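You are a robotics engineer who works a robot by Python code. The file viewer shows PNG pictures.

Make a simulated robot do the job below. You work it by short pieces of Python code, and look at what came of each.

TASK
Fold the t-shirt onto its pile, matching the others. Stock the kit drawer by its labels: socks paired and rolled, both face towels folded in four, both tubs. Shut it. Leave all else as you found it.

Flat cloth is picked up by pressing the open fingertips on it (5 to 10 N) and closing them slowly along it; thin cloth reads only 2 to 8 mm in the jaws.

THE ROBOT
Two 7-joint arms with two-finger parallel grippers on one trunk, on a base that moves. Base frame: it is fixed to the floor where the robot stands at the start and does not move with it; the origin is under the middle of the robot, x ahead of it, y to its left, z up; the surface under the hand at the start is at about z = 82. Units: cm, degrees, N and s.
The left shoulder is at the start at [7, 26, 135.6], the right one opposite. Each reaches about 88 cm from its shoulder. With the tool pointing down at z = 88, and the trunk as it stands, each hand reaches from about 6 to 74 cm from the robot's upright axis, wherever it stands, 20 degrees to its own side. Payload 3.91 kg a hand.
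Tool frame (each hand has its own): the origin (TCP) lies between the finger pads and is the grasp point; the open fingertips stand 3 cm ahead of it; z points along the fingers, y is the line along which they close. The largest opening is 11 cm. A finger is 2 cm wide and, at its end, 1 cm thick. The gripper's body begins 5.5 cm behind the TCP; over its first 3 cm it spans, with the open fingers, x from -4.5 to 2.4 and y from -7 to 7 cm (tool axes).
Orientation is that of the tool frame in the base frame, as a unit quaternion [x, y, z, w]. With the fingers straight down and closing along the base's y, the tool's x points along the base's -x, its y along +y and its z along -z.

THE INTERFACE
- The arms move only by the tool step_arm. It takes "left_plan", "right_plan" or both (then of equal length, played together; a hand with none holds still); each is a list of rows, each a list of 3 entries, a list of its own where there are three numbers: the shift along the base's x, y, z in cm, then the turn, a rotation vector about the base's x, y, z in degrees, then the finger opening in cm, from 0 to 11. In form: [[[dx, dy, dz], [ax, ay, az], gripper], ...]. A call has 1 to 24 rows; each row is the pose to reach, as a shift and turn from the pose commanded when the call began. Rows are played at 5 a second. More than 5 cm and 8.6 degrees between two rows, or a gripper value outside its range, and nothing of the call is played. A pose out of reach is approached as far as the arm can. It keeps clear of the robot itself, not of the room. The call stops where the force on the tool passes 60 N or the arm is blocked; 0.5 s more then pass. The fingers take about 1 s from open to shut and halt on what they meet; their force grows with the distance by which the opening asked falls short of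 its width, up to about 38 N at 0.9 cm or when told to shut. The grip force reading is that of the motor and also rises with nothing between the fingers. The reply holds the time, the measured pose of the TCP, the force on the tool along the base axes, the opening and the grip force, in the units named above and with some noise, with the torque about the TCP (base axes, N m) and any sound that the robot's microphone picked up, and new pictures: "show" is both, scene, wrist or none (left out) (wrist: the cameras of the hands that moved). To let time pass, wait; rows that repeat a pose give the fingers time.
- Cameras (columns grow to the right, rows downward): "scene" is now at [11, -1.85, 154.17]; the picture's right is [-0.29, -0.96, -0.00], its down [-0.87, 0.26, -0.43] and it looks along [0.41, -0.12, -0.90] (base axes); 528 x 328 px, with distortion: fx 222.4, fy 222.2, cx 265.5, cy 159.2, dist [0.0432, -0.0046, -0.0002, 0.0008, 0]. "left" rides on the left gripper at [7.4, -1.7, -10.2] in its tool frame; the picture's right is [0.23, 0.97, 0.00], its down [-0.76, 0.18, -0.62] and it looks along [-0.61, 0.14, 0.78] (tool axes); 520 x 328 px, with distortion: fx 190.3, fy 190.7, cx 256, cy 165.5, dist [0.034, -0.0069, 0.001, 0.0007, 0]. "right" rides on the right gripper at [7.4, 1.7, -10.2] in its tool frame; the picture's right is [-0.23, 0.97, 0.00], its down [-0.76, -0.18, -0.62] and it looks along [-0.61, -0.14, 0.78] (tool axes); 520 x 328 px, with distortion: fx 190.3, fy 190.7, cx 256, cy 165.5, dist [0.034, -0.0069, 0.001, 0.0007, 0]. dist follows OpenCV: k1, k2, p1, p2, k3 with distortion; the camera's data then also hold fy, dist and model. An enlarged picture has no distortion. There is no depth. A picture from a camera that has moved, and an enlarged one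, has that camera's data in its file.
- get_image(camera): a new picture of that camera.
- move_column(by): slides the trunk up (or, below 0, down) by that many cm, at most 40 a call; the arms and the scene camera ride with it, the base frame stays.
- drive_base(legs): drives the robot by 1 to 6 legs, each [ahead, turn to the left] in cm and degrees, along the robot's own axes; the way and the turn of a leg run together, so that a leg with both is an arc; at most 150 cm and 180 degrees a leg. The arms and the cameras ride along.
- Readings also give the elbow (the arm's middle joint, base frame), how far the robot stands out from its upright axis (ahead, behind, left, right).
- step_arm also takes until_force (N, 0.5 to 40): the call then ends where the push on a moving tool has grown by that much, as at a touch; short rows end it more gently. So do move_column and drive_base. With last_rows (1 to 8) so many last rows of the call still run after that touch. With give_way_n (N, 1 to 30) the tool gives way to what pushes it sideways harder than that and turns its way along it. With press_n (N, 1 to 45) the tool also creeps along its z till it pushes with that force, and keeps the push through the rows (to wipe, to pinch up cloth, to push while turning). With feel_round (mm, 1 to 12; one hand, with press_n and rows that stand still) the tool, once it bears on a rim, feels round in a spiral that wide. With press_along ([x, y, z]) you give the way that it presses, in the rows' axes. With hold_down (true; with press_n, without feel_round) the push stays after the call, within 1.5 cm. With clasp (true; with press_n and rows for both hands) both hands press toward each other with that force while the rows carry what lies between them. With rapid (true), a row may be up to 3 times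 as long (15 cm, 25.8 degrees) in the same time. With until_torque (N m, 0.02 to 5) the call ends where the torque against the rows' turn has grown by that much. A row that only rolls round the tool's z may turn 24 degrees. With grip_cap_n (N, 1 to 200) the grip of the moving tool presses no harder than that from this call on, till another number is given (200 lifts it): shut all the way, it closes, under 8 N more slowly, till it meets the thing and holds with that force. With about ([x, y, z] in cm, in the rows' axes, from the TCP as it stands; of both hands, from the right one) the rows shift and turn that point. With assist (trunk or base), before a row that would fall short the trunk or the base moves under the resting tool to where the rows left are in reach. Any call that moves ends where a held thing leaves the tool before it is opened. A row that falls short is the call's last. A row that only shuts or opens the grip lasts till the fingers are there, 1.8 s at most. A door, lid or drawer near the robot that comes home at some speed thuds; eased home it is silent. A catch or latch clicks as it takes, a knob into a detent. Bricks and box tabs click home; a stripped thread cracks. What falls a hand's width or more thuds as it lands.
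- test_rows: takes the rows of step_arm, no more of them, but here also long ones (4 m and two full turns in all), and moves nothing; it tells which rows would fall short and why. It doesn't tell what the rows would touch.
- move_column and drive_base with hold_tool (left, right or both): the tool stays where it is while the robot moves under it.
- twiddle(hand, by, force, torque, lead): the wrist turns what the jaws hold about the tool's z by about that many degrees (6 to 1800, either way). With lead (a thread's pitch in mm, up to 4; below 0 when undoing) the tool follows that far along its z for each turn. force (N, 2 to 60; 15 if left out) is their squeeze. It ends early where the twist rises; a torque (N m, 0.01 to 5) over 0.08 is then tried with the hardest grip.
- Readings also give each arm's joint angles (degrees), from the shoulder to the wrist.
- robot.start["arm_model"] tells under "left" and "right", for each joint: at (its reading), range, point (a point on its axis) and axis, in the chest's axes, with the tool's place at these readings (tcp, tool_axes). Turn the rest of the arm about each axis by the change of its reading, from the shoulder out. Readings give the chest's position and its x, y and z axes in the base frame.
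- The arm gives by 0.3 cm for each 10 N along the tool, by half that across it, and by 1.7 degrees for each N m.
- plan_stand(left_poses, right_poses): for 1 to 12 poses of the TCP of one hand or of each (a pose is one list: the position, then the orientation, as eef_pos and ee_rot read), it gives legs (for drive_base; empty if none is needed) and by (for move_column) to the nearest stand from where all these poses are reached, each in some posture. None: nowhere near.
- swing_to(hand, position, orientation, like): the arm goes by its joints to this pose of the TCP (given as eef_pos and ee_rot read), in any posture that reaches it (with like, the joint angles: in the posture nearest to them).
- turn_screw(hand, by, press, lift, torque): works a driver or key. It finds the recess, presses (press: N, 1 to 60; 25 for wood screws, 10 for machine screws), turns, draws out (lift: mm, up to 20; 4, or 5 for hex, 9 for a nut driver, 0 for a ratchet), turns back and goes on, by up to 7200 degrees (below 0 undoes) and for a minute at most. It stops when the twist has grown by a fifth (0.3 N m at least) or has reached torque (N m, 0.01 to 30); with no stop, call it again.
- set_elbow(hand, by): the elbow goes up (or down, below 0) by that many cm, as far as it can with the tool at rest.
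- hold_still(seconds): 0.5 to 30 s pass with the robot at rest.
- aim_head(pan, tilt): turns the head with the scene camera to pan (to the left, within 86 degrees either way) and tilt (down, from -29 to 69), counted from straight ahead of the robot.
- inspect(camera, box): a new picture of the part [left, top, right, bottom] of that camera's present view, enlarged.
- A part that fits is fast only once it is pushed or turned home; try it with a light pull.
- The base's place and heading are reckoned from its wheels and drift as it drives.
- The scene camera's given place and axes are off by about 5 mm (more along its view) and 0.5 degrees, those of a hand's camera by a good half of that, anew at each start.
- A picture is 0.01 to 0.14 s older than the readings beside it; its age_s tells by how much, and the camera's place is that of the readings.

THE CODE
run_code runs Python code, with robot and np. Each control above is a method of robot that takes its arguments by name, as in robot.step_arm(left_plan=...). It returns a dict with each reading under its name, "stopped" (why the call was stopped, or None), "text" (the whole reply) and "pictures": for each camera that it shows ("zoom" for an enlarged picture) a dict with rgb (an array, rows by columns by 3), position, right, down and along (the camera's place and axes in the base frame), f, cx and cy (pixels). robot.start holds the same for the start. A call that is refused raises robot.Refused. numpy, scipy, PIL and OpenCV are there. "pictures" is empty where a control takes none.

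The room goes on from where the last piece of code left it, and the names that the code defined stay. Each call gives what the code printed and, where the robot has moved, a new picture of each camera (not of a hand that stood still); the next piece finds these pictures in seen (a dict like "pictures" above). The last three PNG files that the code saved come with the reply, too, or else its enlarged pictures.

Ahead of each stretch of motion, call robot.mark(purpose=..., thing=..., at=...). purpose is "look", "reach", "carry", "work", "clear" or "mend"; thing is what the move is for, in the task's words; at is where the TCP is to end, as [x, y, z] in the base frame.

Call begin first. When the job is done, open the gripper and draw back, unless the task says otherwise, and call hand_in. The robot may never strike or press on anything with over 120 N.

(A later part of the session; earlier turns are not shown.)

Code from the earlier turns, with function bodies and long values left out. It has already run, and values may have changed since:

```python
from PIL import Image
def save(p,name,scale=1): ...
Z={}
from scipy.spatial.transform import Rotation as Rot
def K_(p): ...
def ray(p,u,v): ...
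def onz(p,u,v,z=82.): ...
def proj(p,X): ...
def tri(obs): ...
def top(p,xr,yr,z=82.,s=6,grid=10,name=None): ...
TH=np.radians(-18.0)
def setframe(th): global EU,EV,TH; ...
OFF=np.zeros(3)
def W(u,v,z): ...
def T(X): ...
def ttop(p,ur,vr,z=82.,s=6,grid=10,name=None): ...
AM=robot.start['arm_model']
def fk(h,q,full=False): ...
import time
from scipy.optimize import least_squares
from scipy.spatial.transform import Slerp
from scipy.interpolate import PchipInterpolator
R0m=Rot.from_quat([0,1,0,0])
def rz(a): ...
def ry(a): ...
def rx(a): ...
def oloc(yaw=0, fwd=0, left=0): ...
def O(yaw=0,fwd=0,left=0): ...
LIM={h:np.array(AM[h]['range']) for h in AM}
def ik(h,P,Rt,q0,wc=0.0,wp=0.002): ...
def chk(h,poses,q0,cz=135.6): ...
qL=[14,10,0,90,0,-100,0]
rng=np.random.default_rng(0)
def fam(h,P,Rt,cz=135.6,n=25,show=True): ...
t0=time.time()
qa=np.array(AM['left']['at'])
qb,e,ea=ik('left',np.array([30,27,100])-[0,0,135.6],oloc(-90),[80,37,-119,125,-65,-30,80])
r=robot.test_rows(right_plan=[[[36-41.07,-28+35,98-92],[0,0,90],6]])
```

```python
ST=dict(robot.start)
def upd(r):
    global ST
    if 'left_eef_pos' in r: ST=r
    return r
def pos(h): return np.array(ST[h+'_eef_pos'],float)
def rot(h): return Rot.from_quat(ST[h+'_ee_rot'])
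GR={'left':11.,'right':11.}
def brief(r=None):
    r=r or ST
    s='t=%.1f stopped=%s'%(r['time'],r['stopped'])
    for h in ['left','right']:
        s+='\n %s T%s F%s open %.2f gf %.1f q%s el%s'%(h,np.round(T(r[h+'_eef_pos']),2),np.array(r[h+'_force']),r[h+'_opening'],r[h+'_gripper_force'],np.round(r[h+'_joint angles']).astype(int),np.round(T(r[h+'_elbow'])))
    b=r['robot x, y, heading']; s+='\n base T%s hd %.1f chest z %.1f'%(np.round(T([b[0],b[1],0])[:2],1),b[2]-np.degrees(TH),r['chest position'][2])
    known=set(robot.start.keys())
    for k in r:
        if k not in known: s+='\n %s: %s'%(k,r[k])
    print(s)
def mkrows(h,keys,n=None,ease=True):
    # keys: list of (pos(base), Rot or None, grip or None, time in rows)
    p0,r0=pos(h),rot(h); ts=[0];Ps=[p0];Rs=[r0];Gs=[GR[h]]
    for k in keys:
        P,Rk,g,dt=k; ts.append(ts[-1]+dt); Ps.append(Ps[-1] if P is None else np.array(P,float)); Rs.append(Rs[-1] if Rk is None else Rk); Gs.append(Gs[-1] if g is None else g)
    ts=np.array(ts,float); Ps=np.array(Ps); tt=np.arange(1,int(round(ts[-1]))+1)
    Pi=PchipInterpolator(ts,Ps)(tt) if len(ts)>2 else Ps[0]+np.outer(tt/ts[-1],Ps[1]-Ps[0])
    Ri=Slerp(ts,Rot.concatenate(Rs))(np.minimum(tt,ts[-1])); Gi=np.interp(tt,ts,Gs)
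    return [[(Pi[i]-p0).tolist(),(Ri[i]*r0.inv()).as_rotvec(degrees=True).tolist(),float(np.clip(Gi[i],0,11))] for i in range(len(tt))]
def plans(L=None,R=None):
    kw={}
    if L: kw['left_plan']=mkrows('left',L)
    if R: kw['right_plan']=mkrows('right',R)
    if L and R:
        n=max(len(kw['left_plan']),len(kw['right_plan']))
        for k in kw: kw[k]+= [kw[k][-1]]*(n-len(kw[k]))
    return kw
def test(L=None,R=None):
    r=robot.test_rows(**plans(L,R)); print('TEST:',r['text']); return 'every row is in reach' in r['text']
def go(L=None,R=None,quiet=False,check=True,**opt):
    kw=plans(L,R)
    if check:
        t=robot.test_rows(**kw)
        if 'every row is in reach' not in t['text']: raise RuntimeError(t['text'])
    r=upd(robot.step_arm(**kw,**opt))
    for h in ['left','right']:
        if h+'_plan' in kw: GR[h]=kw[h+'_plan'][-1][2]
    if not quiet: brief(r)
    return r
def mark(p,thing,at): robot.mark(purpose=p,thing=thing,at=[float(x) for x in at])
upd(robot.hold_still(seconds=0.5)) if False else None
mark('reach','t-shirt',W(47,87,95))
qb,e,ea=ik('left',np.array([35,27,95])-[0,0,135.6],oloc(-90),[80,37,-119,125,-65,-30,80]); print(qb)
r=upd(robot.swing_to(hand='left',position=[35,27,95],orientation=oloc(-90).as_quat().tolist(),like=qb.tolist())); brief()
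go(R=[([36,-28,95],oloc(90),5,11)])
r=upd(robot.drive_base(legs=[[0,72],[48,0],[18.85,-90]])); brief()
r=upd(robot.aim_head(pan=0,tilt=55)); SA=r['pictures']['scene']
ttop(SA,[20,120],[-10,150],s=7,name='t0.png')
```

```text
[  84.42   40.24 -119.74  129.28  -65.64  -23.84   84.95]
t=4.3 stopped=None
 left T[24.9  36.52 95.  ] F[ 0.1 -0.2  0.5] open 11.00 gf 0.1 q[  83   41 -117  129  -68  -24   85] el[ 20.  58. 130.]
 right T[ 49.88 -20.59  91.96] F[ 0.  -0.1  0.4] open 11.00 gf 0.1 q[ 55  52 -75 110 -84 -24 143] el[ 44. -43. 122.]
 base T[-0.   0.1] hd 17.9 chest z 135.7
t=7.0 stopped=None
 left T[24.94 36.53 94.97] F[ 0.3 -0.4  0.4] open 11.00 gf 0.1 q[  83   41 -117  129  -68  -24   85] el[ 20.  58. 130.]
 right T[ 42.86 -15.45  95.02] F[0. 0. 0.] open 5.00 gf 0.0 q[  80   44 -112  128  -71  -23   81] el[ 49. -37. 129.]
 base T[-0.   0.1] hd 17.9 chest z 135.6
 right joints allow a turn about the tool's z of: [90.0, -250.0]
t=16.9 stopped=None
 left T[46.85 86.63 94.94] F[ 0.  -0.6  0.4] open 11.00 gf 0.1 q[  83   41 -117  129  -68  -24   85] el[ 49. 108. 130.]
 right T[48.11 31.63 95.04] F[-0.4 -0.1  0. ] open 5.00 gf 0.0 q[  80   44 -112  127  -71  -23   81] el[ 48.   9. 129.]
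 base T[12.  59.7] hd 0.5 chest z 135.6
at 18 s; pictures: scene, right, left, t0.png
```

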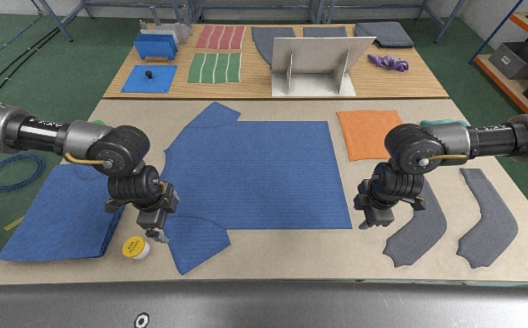

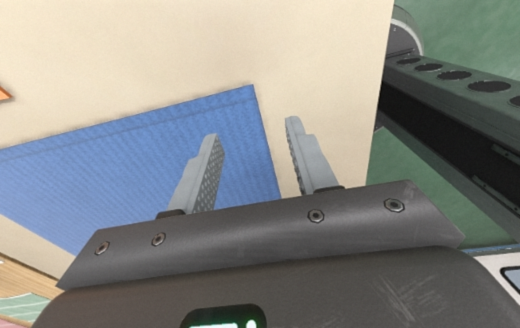

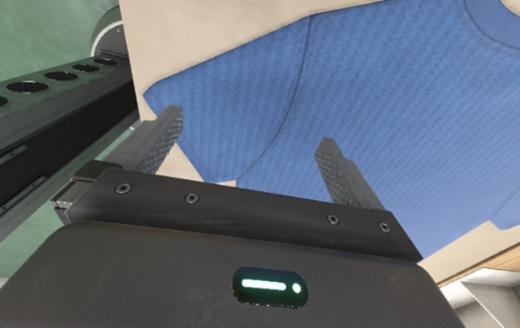

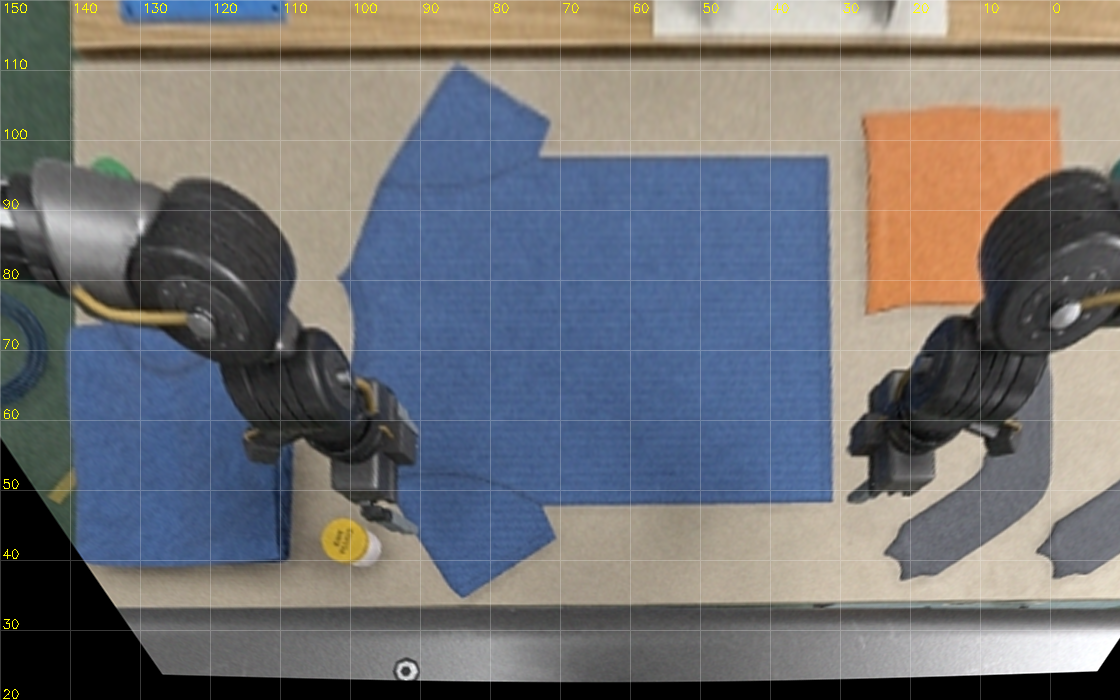

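```python
LA,RA=seen['left'],seen['right']
def zoom(cam,box,name=None,scale=2):
    z=robot.inspect(camera=cam,box=[int(b) for b in box])['pictures']['zoom']
    if name: save(z,name,scale)
    return z
def zoomat(cam,X,half=44,name=None,scale=2,ref=None):
    p=ref or robot.get_image(camera=cam)['pictures'][cam]
    u,v=proj(p,X); H,Wd=p['rgb'].shape[:2]; hv=half*H/Wd
    u=np.clip(u,half,Wd-half); v=np.clip(v,hv,H-hv)
    return zoom(cam,[u-half,v-hv,u+half,v+hv],name,scale)
print('hem R',T(onz(RA,254,85)),'sleeve L',T(onz(LA,143,95)))
print('hem S',T(onz(SA,352,228.5)),'sleeve S',T(onz(SA,182,275)))
X,e=tri([(RA,254,85),(SA,352,228.5)]);print(T(X),e)
X,e=tri([(LA,143,95),(SA,182,275)]);print(T(X),e)
zp=zoom('scene',[0,150,180,270],'pile.png')
a=ttop(RA,[28,68],[20,60],s=12,grid=5); b=ttop(LA,[28,68],[65,105],s=12,grid=5)
Image.fromarray(np.hstack([b,a])).save('t1.png')
# column: front edges, intersect rays with the plane of the column's side (unknown) -> print rays in robot-near terms
for p,uvs in [(RA,[(380,88),(519,165),(378,118),(470,247)]),(LA,[(131,85),(0,130),(137,118),(0,225)])]:
    for uv in uvs:
        w=T(ray(p,*uv)); o=T(p['position']); 
        print(uv,[np.round(o+w*(vv-o[1])/w[1],1) for vv in (54,60,66)])
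```

```text
hem R [47.94 30.5  82.  ] sleeve L [33.8 83.4 82. ]
hem S [48.32 31.19 82.  ] sleeve S [34.62 83.86 82.  ]
[48.27 30.82 81.26] [0.2949608402857078, 0.29496084028570396]
[34.36 83.69 82.86] [0.1761547151956918, 0.1761547151957131]
(380, 88) [array([ 9.2, 54. , 36.3]), array([ 1.7, 60. , 22.4]), array([-5.7, 66. ,  8.5])]
(519, 165) [array([ 8.2, 54. , 79.3]), array([ 0.6, 60. , 74.1]), array([-7.1, 66. , 68.9])]
(378, 118) [array([18.7, 54. , 55.6]), array([13.2, 60. , 45.6]), array([ 7.6, 66. , 35.6])]
(470, 247) [array([24.7, 54. , 91.7]), array([20.3, 60. , 89. ]), array([16. , 66. , 86.3])]
(131, 85) [array([-5.9, 54. , 10.1]), array([ 1.8, 60. , 24.4]), array([ 9.4, 66. , 38.6])]
(0, 130) [array([-15. ,  54. ,  58.4]), array([-6. , 60. , 65.4]), array([ 3. , 66. , 72.4])]
(137, 118) [array([ 9.4, 54. , 38.4]), array([14.8, 60. , 48.4]), array([20.1, 66. , 58.4])]
(0, 225) [array([ 7.5, 54. , 84.1]), array([13.1, 60. , 87.2]), array([18.7, 66. , 90.4])]
at 18 s; pictures: pile.png, t1.png
```

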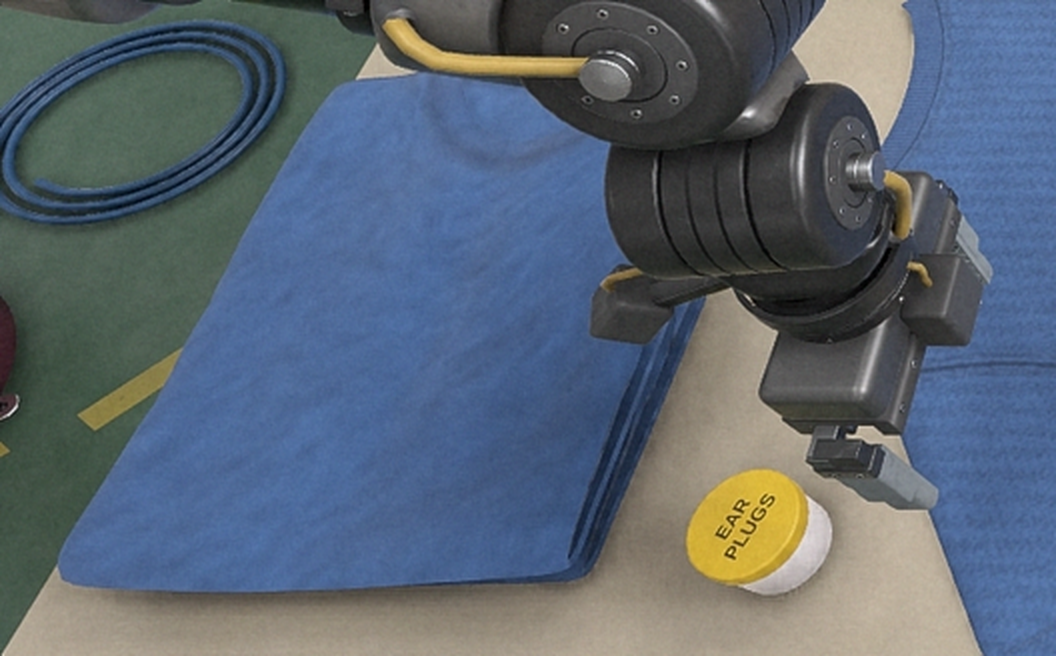

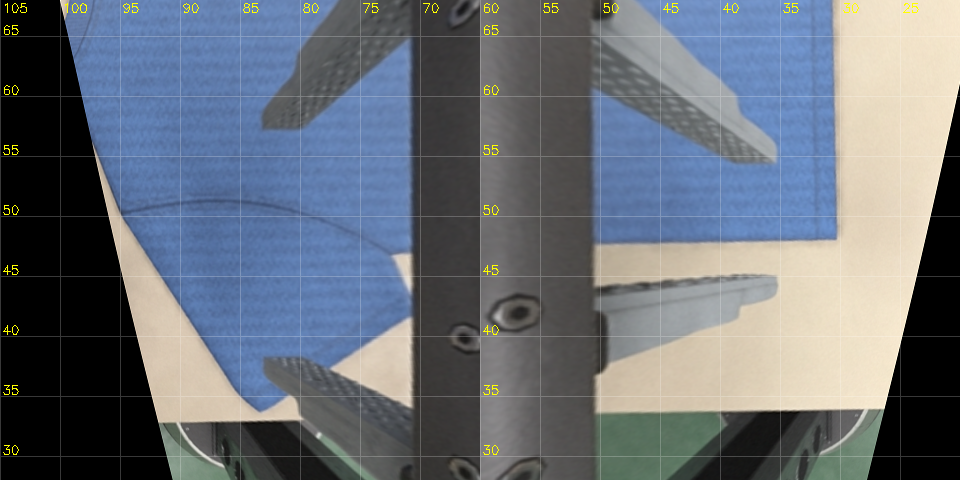

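```python
def reframe(dth,piv):
    global OFF
    Pw=W(piv[0],piv[1],0); setframe(TH+np.radians(dth)); OFF=np.zeros(3); OFF=Pw-W(piv[0],piv[1],0)
reframe(0.65,(48,60))
for p,uv in [(RA,(254,85)),(LA,(143,95)),(SA,(352,228.5)),(SA,(182,275)),(SA,(328,121.5)),(SA,(215,101))]: print(T(onz(p,*uv)))
hem=T(onz(RA,254,85)); slv=T(onz(LA,143,95))
gR=W(hem[0]+2.35,hem[1]+2.0,86.0); gL=W(slv[0]+4.0,slv[1]-0.3,86.0)
mark('reach','t-shirt',gL)
go(L=[(gL+[0,0,3],O(-90),4.5,6),(gL,None,None,3)],R=[(gR+[0,0,3],O(90),3.5,6),(gR,None,None,3)])
r=go(L=[(None,None,None,5)],R=[(None,None,None,5)],press_n=6,check=False)
```

```text
[47.61 30.5  82.  ]
[34.07 83.56 82.  ]
[47.99 31.18 82.  ]
[34.89 84.01 82.  ]
[96.77 30.68 82.  ]
[111.18  83.81  82.  ]
t=20.3 stopped=None
 left T[38.02 83.27 85.98] F[ 0.  -0.5  0.5] open 4.48 gf 0.0 q[  65   33 -122  128  -64  -44   91] el[ 49. 104. 120.]
 right T[49.99 32.48 85.98] F[ 0.  -0.3  0.1] open 3.50 gf 0.0 q[  69   40 -112  110  -61  -27   66] el[ 47.  12. 123.]
 base T[12.  60.1] hd -0.2 chest z 135.7
 left joints allow a turn about the tool's z of: [260.0, -80.0]
 right joints allow a turn about the tool's z of: [110.0, -240.0]
t=21.6 stopped=None
 left T[38.02 83.26 85.28] F[ 0.  -0.7  2.6] open 4.48 gf 0.4 q[  64   33 -122  126  -63  -45   89] el[ 48. 104. 120.]
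 right T[49.94 32.49 85.26] F[ 0.1 -0.5  3.7] open 3.50 gf 0.1 q[  68   39 -112  109  -60  -27   65] el[ 47.  12. 123.]
 base T[12.  60.1] hd -0.2 chest z 135.7
 left_mean force: [0.07, -0.63, 0.7]
 right_mean force: [0.19, -0.08, 0.64]
 left joints allow a turn about the tool's z of: [260.0, -80.0]
 right joints allow a turn about the tool's z of: [110.0, -240.0]
at 22 s; pictures: scene, right, left
```

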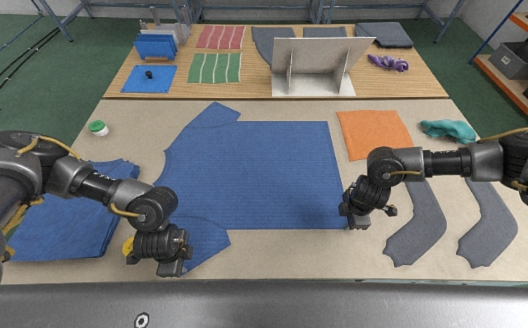

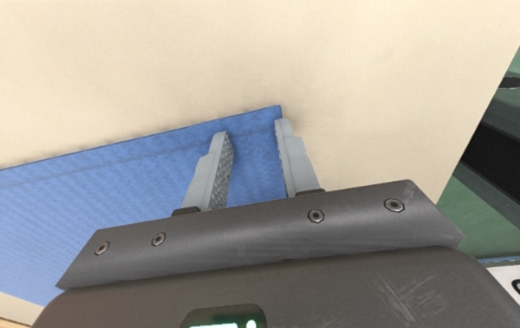

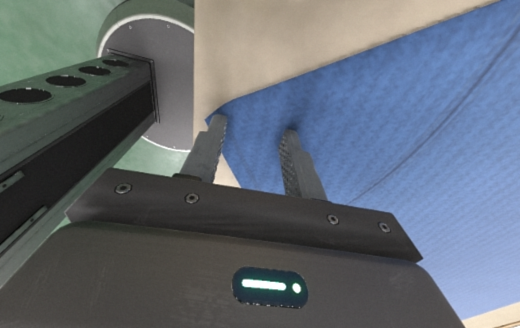

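```python
pl,pr=pos('left'),pos('right')
r=go(L=[(None,None,None,2),(pl+1.6*EU,None,0,9),(None,None,0,2)],R=[(None,None,None,2),(pr+1.3*EU,None,0,9),(None,None,0,2)],press_n=6,check=False)
zoom('left',[180,70,340,170],'zl.png',1.5);zoom('right',[180,70,340,170],'zr.png',1.5)
```

```text
t=25.0 stopped=None
 left T[39.6  83.27 85.25] F[-1.  -0.9  5.9] open 0.34 gf 38.3 q[  65   34 -121  124  -61  -42   85] el[ 48. 105. 120.]
 right T[51.18 32.53 85.25] F[-2.2  0.2  6.3] open 0.38 gf 38.0 q[  68   39 -111  106  -60  -26   64] el[ 47.  12. 123.]
 base T[12.  60.1] hd -0.3 chest z 135.7
 left_mean force: [-1.11, -0.83, 5.96]
 right_mean force: [-2.15, 0.14, 6.42]
 left joints allow a turn about the tool's z of: [260.0, -80.0]
 right joints allow a turn about the tool's z of: [110.0, -240.0]
at 25 s; pictures: scene, right, left, zl.png, zr.png
```

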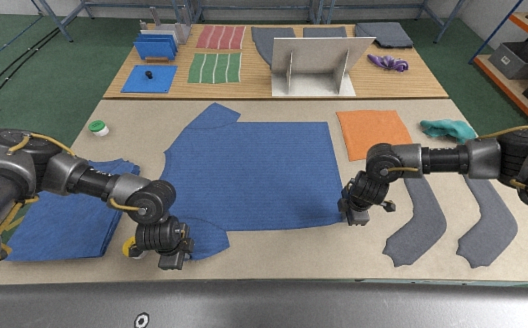

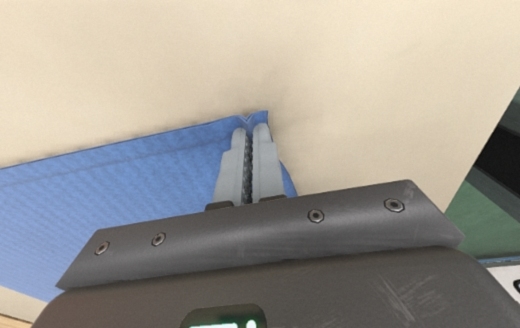

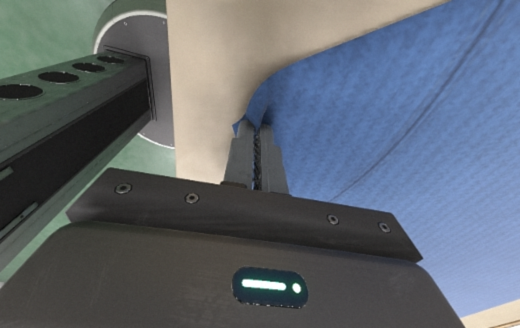

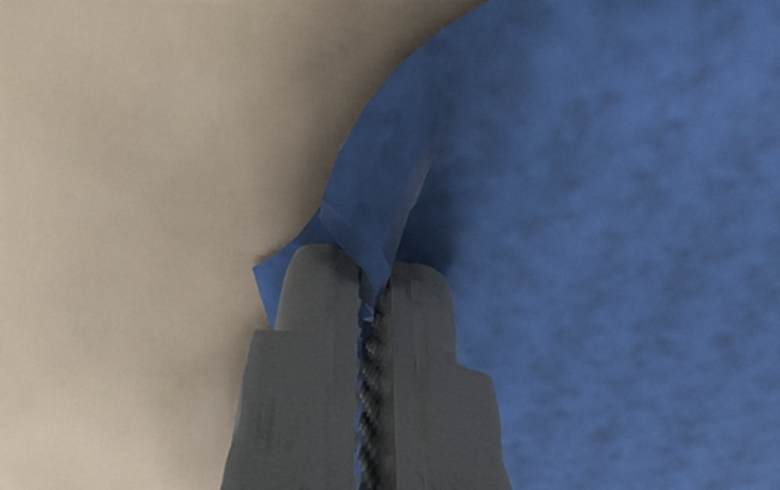

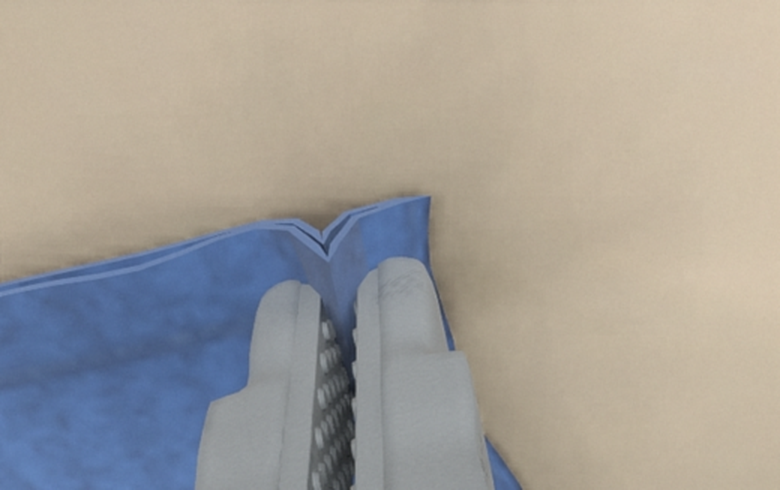

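```python
def arc(p0,p1,h,angs,oris,dt=2):
    p0=np.array(p0,float);p1=np.array(p1,float);ks=[]
    for a,o in zip(angs,oris):
        s=(1-np.cos(np.radians(a)))/2; p=p0+(p1-p0)*s; p[2]+=h*np.sin(np.radians(a))
        ks.append((W(*p),o,None,dt))
    return ks
l0,r0=T(pos('left')),T(pos('right'))
l1=np.array([77.0,l0[1],86.8]); r1=np.array([65.6,r0[1],86.5])
mark('work','t-shirt',W(*l1))
an=[15,35,55,75,90]
r=go(L=arc(l0,l1,15,an,[O(-90)]*5),R=arc(r0,r1,6.2,an,[O(90)]*5))
```

```text
t=27.5 stopped=None
 left T[ 58.4   83.29 100.82] F[ 0.1 -0.6  0.1] open 0.34 gf 37.8 q[  92   34 -111  113  -71   -6   78] el[ 52. 104. 136.]
 right T[58.46 32.49 91.94] F[ 0.  -0.2  0.1] open 0.38 gf 38.3 q[  77   38 -107  102  -68  -15   62] el[ 50.  13. 128.]
 base T[12.  60.1] hd -0.2 chest z 135.6
 left joints allow a turn about the tool's z of: [250.0, -90.0]
 right joints allow a turn about the tool's z of: [110.0, -240.0]
at 28 s; pictures: scene, right, left
```

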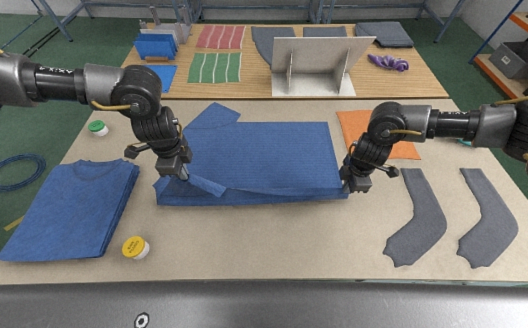

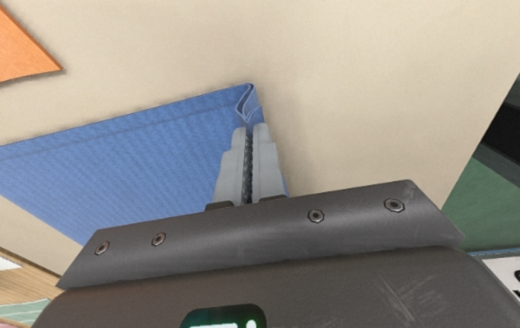

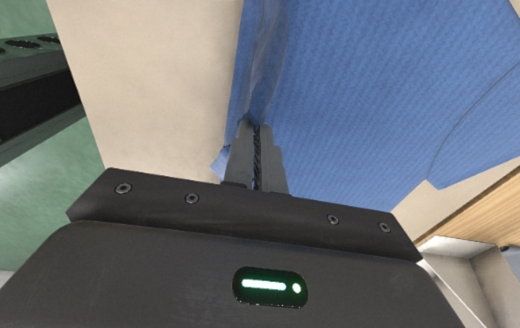

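```python
an=[110,130,150,168,180]
Lk=arc(l0,l1,15,an,[O(-90,-f) for f in (1,2,3,4,5)]); Rk=arc(r0,r1,6.2,an,[O(90,-f) for f in (4,9,14,18,20)])
# keep the fingertips on the planned arc while the tool leans
def tipfix(ks): return [(p+np.array([0,0,-3.])-3*o.apply([0,0,1]),o,g,dt) for p,o,g,dt in ks]
r=go(L=tipfix(Lk),R=tipfix(Rk))
def look(ur=(28,118),vr=(20,115),z=82.3,s=9,name='t0.png',grid=10):
    p=robot.get_image(camera='scene')['pictures']['scene']
    c=np.array([proj(p,W(u,v,z)) for u in ur for v in vr]); c=c[c[:,0]>-5000]
    box=[max(0,c[:,0].min()),max(0,c[:,1].min()),min(528,c[:,0].max()),min(328,c[:,1].max())]
    zz=zoom('scene',box); ttop(zz,ur,vr,z=z,s=s,name=name,grid=grid); return zz
zz=look(ur=(40,115))
```

```text
Traceback (most recent call last):
  File "code16", line 6, in <module>
    r=go(L=tipfix(Lk),R=tipfix(Rk))
  File "code11", line 43, in go
    if 'every row is in reach' not in t['text']: raise RuntimeError(t['text'])
                                                 ^^^^^^^^^^^^^^^^^^^^^^^^^^^^^
RuntimeError: left hand would fall short: row 10 (row 10: joint 3 at its end (1 is at the shoulder); short by 0.3 cm and 0.0 degrees; another posture of the arm reaches the last pose; with assist the robot looks for a place from which the rows are in reach)
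at 28 s; pictures: scene
```

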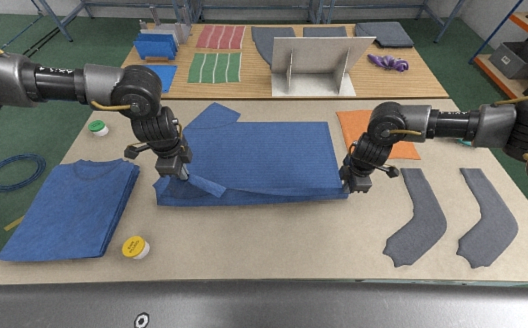

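```python
r=upd(robot.drive_base(legs=[[13,0]],hold_tool='both')); brief()
def tipfix(ks): return [(p+np.array([0,0,-3.])-3*o.apply([0,0,1]),o,g,dt) for p,o,g,dt in ks]
def look(ur=(28,118),vr=(20,115),z=82.3,s=9,name='t0.png',grid=10):
    p=robot.get_image(camera='scene')['pictures']['scene']
    c=np.array([proj(p,W(u,v,z)) for u in ur for v in vr]); c=c[c[:,0]>-5000]
    box=[max(0,c[:,0].min()),max(0,c[:,1].min()),min(528,c[:,0].max()),min(328,c[:,1].max())]
    zz=zoom('scene',box); ttop(zz,ur,vr,z=z,s=s,name=name,grid=grid); return zz
l1=np.array([77.0,l0[1],87.0]); r1=np.array([65.6,r0[1],86.8])
Lk=arc(l0,l1,15,an,[O(-90,-f) for f in (4,9,14,18,20)]); Rk=arc(r0,r1,6.2,an,[O(90,-f) for f in (5,11,17,22,25)])
r=go(L=tipfix(Lk),R=tipfix(Rk))
zz=look(ur=(40,115))
```

```text
t=31.7 stopped=None
 left T[ 58.31  83.34 100.79] F[ 0.2 -0.4  0.1] open 0.34 gf 38.4 q[  90   34 -114  140  -74  -19  104] el[ 65. 104. 134.]
 right T[58.39 32.53 91.9 ] F[0.2 0.1 0. ] open 0.38 gf 37.7 q[  73   42 -111  127  -71  -29   82] el[ 60.  10. 126.]
 base T[25.1 59.8] hd -0.5 chest z 135.6
t=34.5 stopped=None
 left T[78.03 83.24 86.83] F[-0.2 -0.3  0.4] open 0.34 gf 38.4 q[  77   12 -125   54  -65   26   45] el[ 68.  91. 126.]
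 right T[66.83 32.56 86.56] F[-0.2  0.   0.2] open 0.38 gf 37.3 q[  74   28 -115   81  -70   11   53] el[ 65.  19. 125.]
 base T[25.1 59.8] hd -0.5 chest z 135.6
 left joints allow a turn about the tool's z of: [230.0, -140.0]
 right joints allow a turn about the tool's z of: [120.0, -240.0]
at 35 s; pictures: scene, right, left, t0.png
```

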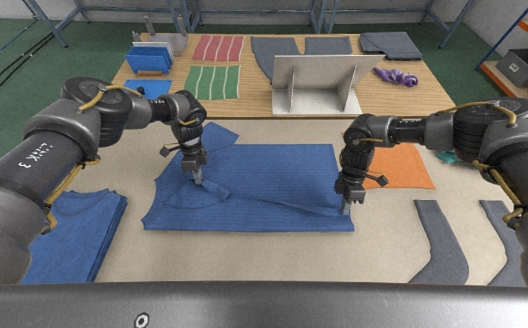

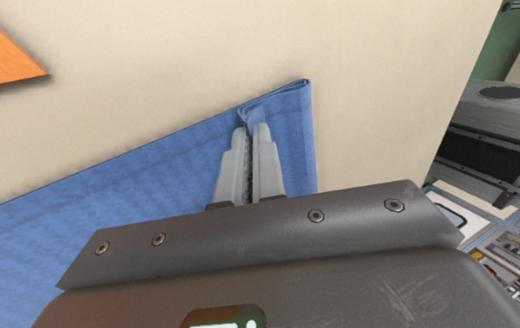

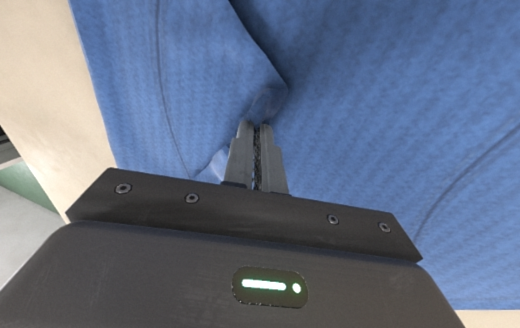

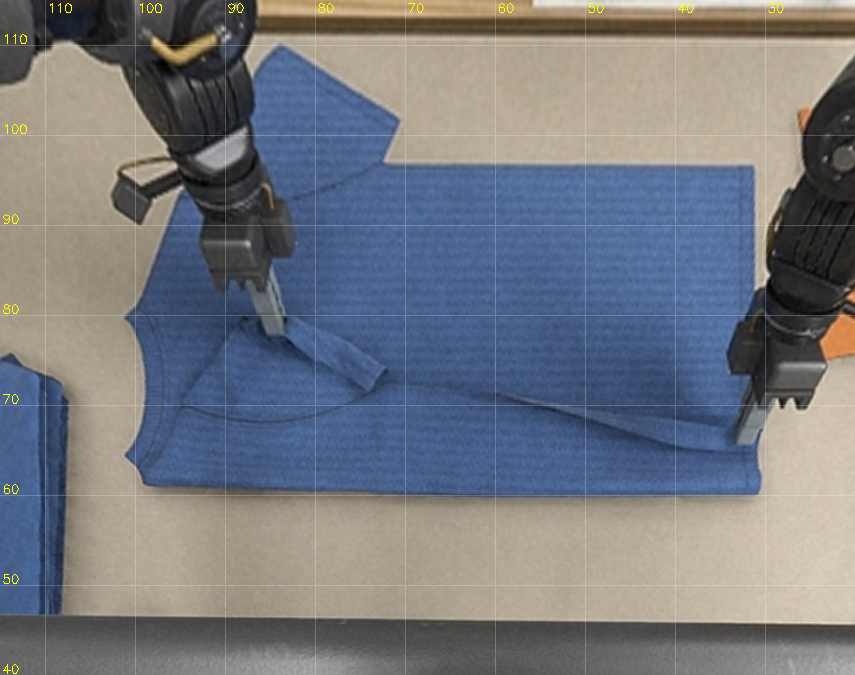

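```python
def toT(p,th=None,off=None,shift=(0,0,0)):
    th=TH if th is None else th; off=OFF if off is None else off
    M=np.array([[np.cos(th),np.sin(th),0],[-np.sin(th),np.cos(th),0],[0,0,1]])
    q=dict(p); q['position']=M@(np.array(p['position'])-off)+np.array(shift)
    for k in ('right','down','along'): q[k]=M@np.array(p[k])
    return q
A=toT(Z['pile'],np.radians(-18),np.zeros(3),(0,-1.4,0)); B=toT(zp)
print('check tub lid',tri([(A,537/2,503/2),(B,746/2,525/2)]))
for n,a,b in [('near-left',(208,378),(62,578)),('near-right',(435,493),(570,568)),('far-left',(575,171),(333,85)),('bottom near-right',(448,513),(585,580))]:
    print(n,tri([(A,a[0]/2,a[1]/2),(B,b[0]/2,b[1]/2)]))
for z in (85,86,87):
    print(z,[np.round(onz(A,a[0]/2,a[1]/2,z)[:2],1) for a in [(208,378),(435,493),(575,171),(795,250),(660,181),(780,222)]])
ttop(SA,[30,85],[100,145],z=85.5,s=12,grid=5,name='t1.png')
```

```text
check tub lid (array([41.94, 98.05, 86.79]), [0.007428882013168352, 0.007428882013169952])
near-left (array([ 39.77, 134.93,  84.94]), [0.21358604748392027, 0.2135860474839217])
near-right (array([ 40.2 , 108.  ,  84.73]), [0.11086998096596472, 0.1108699809659857])
far-left (array([ 71.56, 136.77,  84.95]), [0.10262485219361318, 0.1026248521936481])
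bottom near-right (array([ 40.15, 108.42,  82.51]), [0.02157091764612923, 0.021570917646129457])
85 [array([ 39.5, 134.9]), array([ 40. , 107.6]), array([ 71.4, 136.6]), array([ 72.1, 109.1]), array([ 73.9, 128.4]), array([ 74.4, 113.6])]
86 [array([ 39.2, 133.1]), array([ 39.6, 106.2]), array([ 70.6, 134.8]), array([ 71.3, 107.6]), array([ 73. , 126.7]), array([ 73.6, 112.1])]
87 [array([ 38.8, 131.2]), array([ 39.2, 104.8]), array([ 69.8, 133. ]), array([ 70.5, 106.2]), array([ 72.2, 125. ]), array([ 72.7, 110.6])]
at 35 s; pictures: t1.png
```

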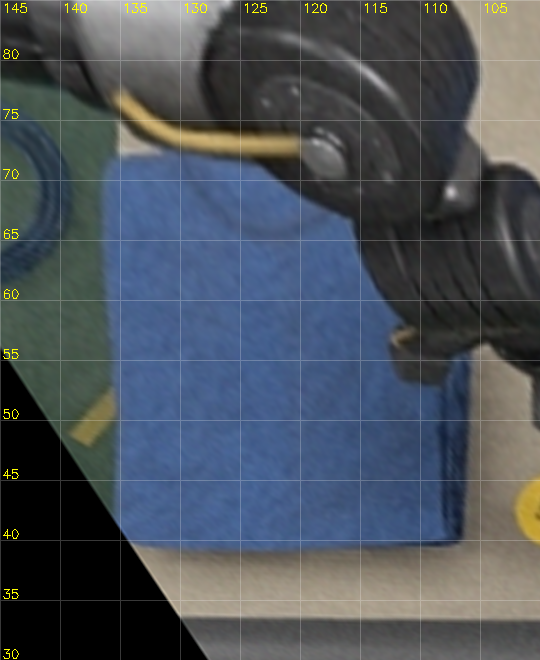

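```python
def tipk(u,v,h,o,g=None,dt=2):
    # fingertip at height h over the table
    return (W(u,v,82+h)-3*o.apply([0,0,1]),o,g,dt)
vl,vr_=83.3,32.5
mark('mend','t-shirt',W(76.5,vl,86.5))
Lk=[tipk(70,vl,11,O(-90,-10),dt=4),tipk(61.5,vl,20,O(-90,0),dt=4),tipk(57,vl,18,O(-90,0),dt=3),tipk(60.5,vl,16.8,O(-90,-2),dt=2),tipk(68.5,vl,9,O(-90,-12),dt=4),tipk(75.8,vl,1.8,O(-90,-25),dt=5)]
Rk=[tipk(63.5,vr_,5,O(90,-13),dt=4),tipk(60,vr_,8.2,O(90,0),dt=4),tipk(56.5,vr_,5.8,O(90,0),dt=3),tipk(58.5,vr_,6.6,O(90,-2),dt=2),tipk(61.5,vr_,4.1,O(90,-14),dt=4),tipk(64.3,vr_,1.4,O(90,-30),dt=5)]
r=go(L=Lk,R=Rk)
zz=look(ur=(40,115))
```

```text
t=39.4 stopped=None
 left T[77.1  83.21 86.52] F[ 0.  -0.3  0.2] open 0.32 gf 38.1 q[  77    8 -132   48  -66   35   43] el[ 69.  89. 125.]
 right T[65.8  32.41 85.95] F[0.2 0.1 0.7] open 0.38 gf 37.3 q[  72   25 -115   76  -73   15   50] el[ 65.  20. 124.]
 base T[25.1 59.8] hd -0.5 chest z 135.6
 left joints allow a turn about the tool's z of: [230.0, -140.0]
 right joints allow a turn about the tool's z of: [120.0, -230.0]
at 39 s; pictures: scene, right, left, t0.png
```

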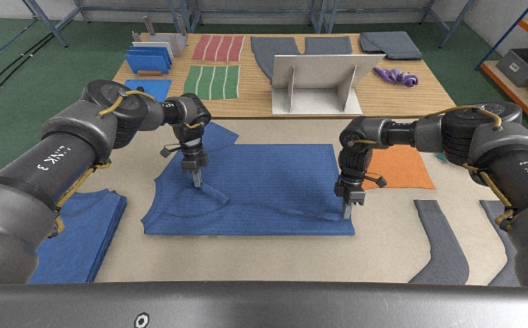

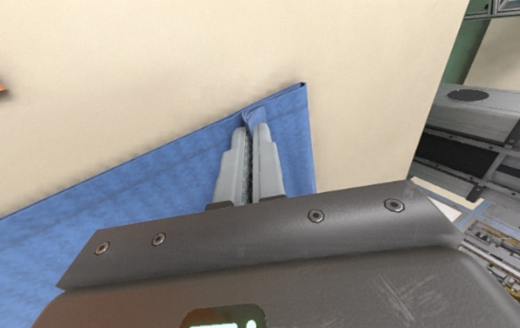

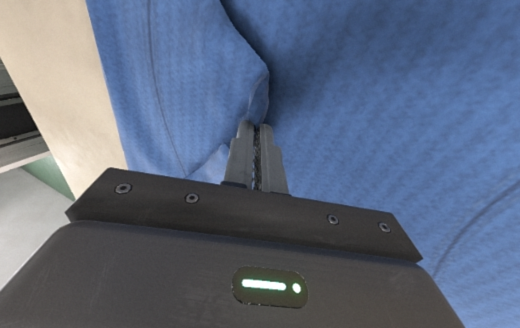

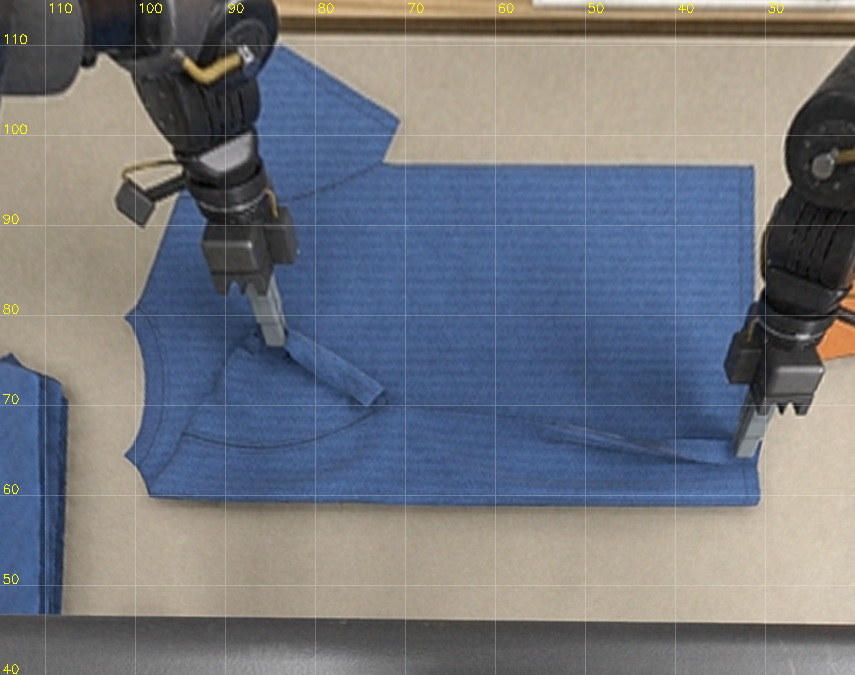

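```python
mark('clear','t-shirt',W(84,vl,92))
Lk=[tipk(76.3,vl,1.5,O(-90,-27),2.2,dt=4),tipk(80.5,vl,1.8,O(-90,-20),3,dt=3),tipk(84,vl,8,O(-90,-3),4,dt=4)]
Rk=[tipk(64.8,vr_,1.2,O(90,-32),2.2,dt=4),tipk(69.5,vr_,1.5,O(90,-24),3,dt=3),tipk(77,vr_,7,O(90,-3),3.5,dt=4)]
r=go(L=Lk,R=Rk)
zz=look(ur=(40,115))
```

```text
t=42.5 stopped=None
 left T[84.13 83.4  92.97] F[ 0.  -0.4  0.6] open 4.02 gf 0.1 q[  85   19 -120   67  -61   10   51] el[ 69.  95. 131.]
 right T[77.19 32.59 92.04] F[0.3 0.  0.6] open 3.55 gf 0.2 q[  82   30 -113   85  -64   -2   55] el[ 65.  17. 130.]
 base T[25.1 59.8] hd -0.5 chest z 135.7
 left joints allow a turn about the tool's z of: [240.0, -130.0]
 right joints allow a turn about the tool's z of: [120.0, -240.0]
at 42 s; pictures: scene, right, left, t0.png
```

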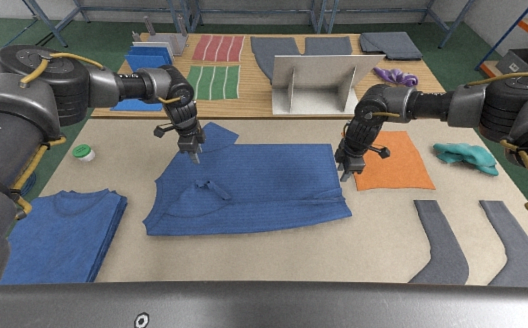

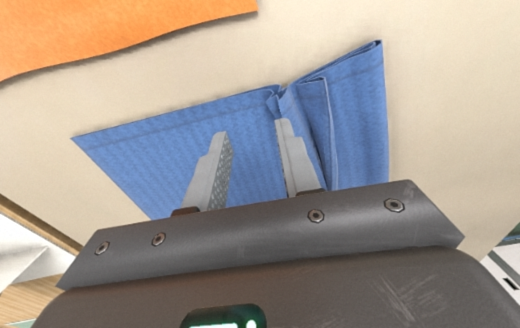

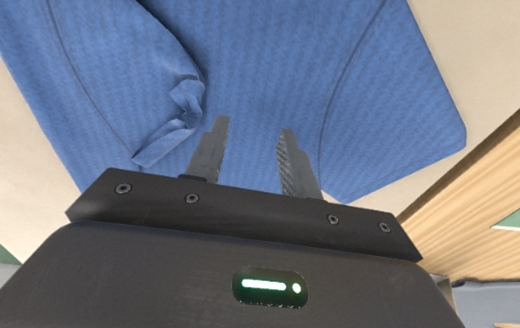

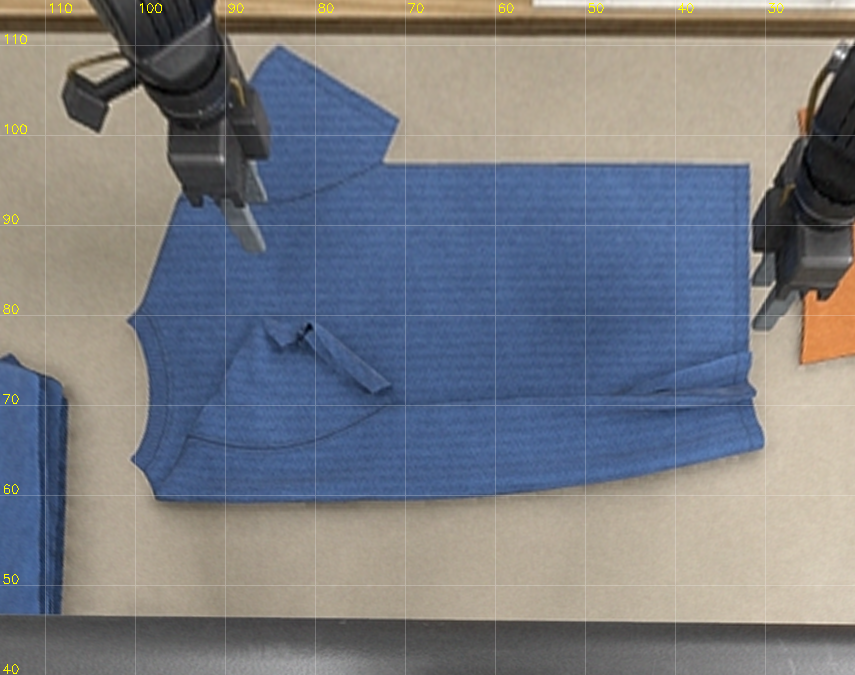

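```python
zoom('right',[220,20,420,145],'zr.png',2)
zoom('scene',[280,170,368,226],'zs.png',2)
ttop(seen['right'],[55,100],[22,55],z=82.4,s=16,grid=5,name='t1.png')
```

```text
at 42 s; pictures: zr.png, zs.png, t1.png
```

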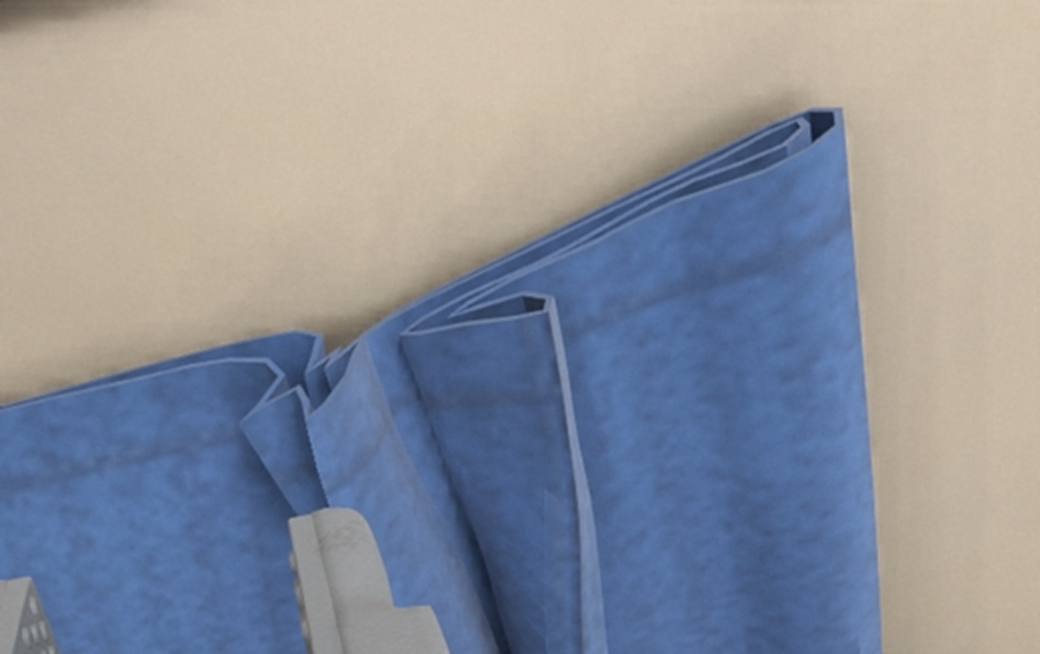

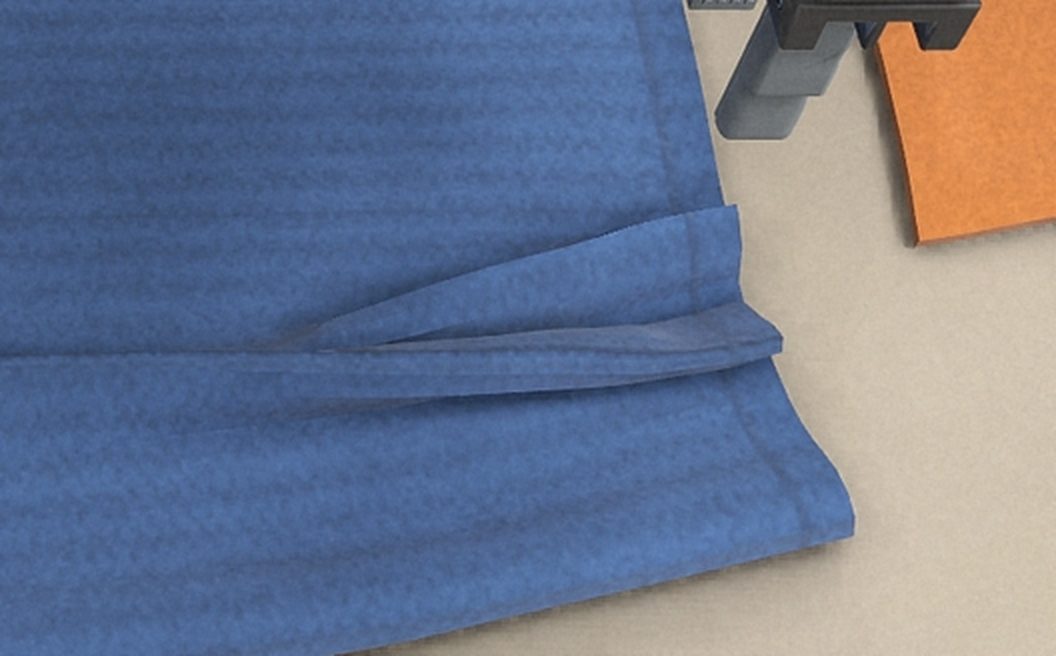

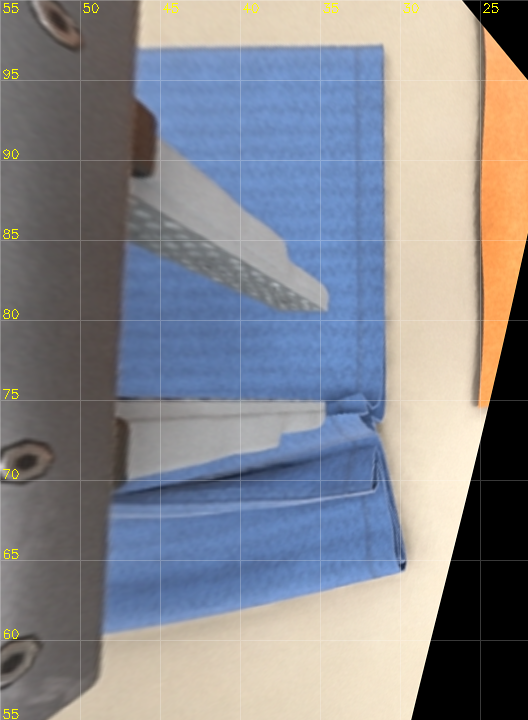

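```python
mark('mend','t-shirt',W(60.6,33.5,85.6))
go(R=[tipk(68,33.5,4,O(90),1.2,dt=4),tipk(66.4,33.5,1.1,O(90),0,dt=3)],quiet=True)
go(R=[(None,None,None,3)],press_n=3.5,check=False,quiet=True)
p=pos('right')
r=go(R=[(None,None,None,2),(p-5.9*EU+0.5*EV,None,None,9)],press_n=3.5,check=False)
zz=look(ur=(40,115))
```

```text
t=47.8 stopped=None
 left T[84.11 83.4  92.96] F[ 0.3 -0.5  0.4] open 4.02 gf 0.2 q[  85   19 -120   67  -61   10   51] el[ 69.  95. 131.]
 right T[60.55 34.02 85.48] F[ 1.3 -0.2  3.4] open 0.00 gf 29.4 q[  70   37 -117  114  -59  -30   72] el[ 61.  13. 123.]
 base T[25.1 59.8] hd -0.5 chest z 135.7
 right joints allow a turn about the tool's z of: [100.0, -250.0]
at 48 s; pictures: scene, right, t0.png
```

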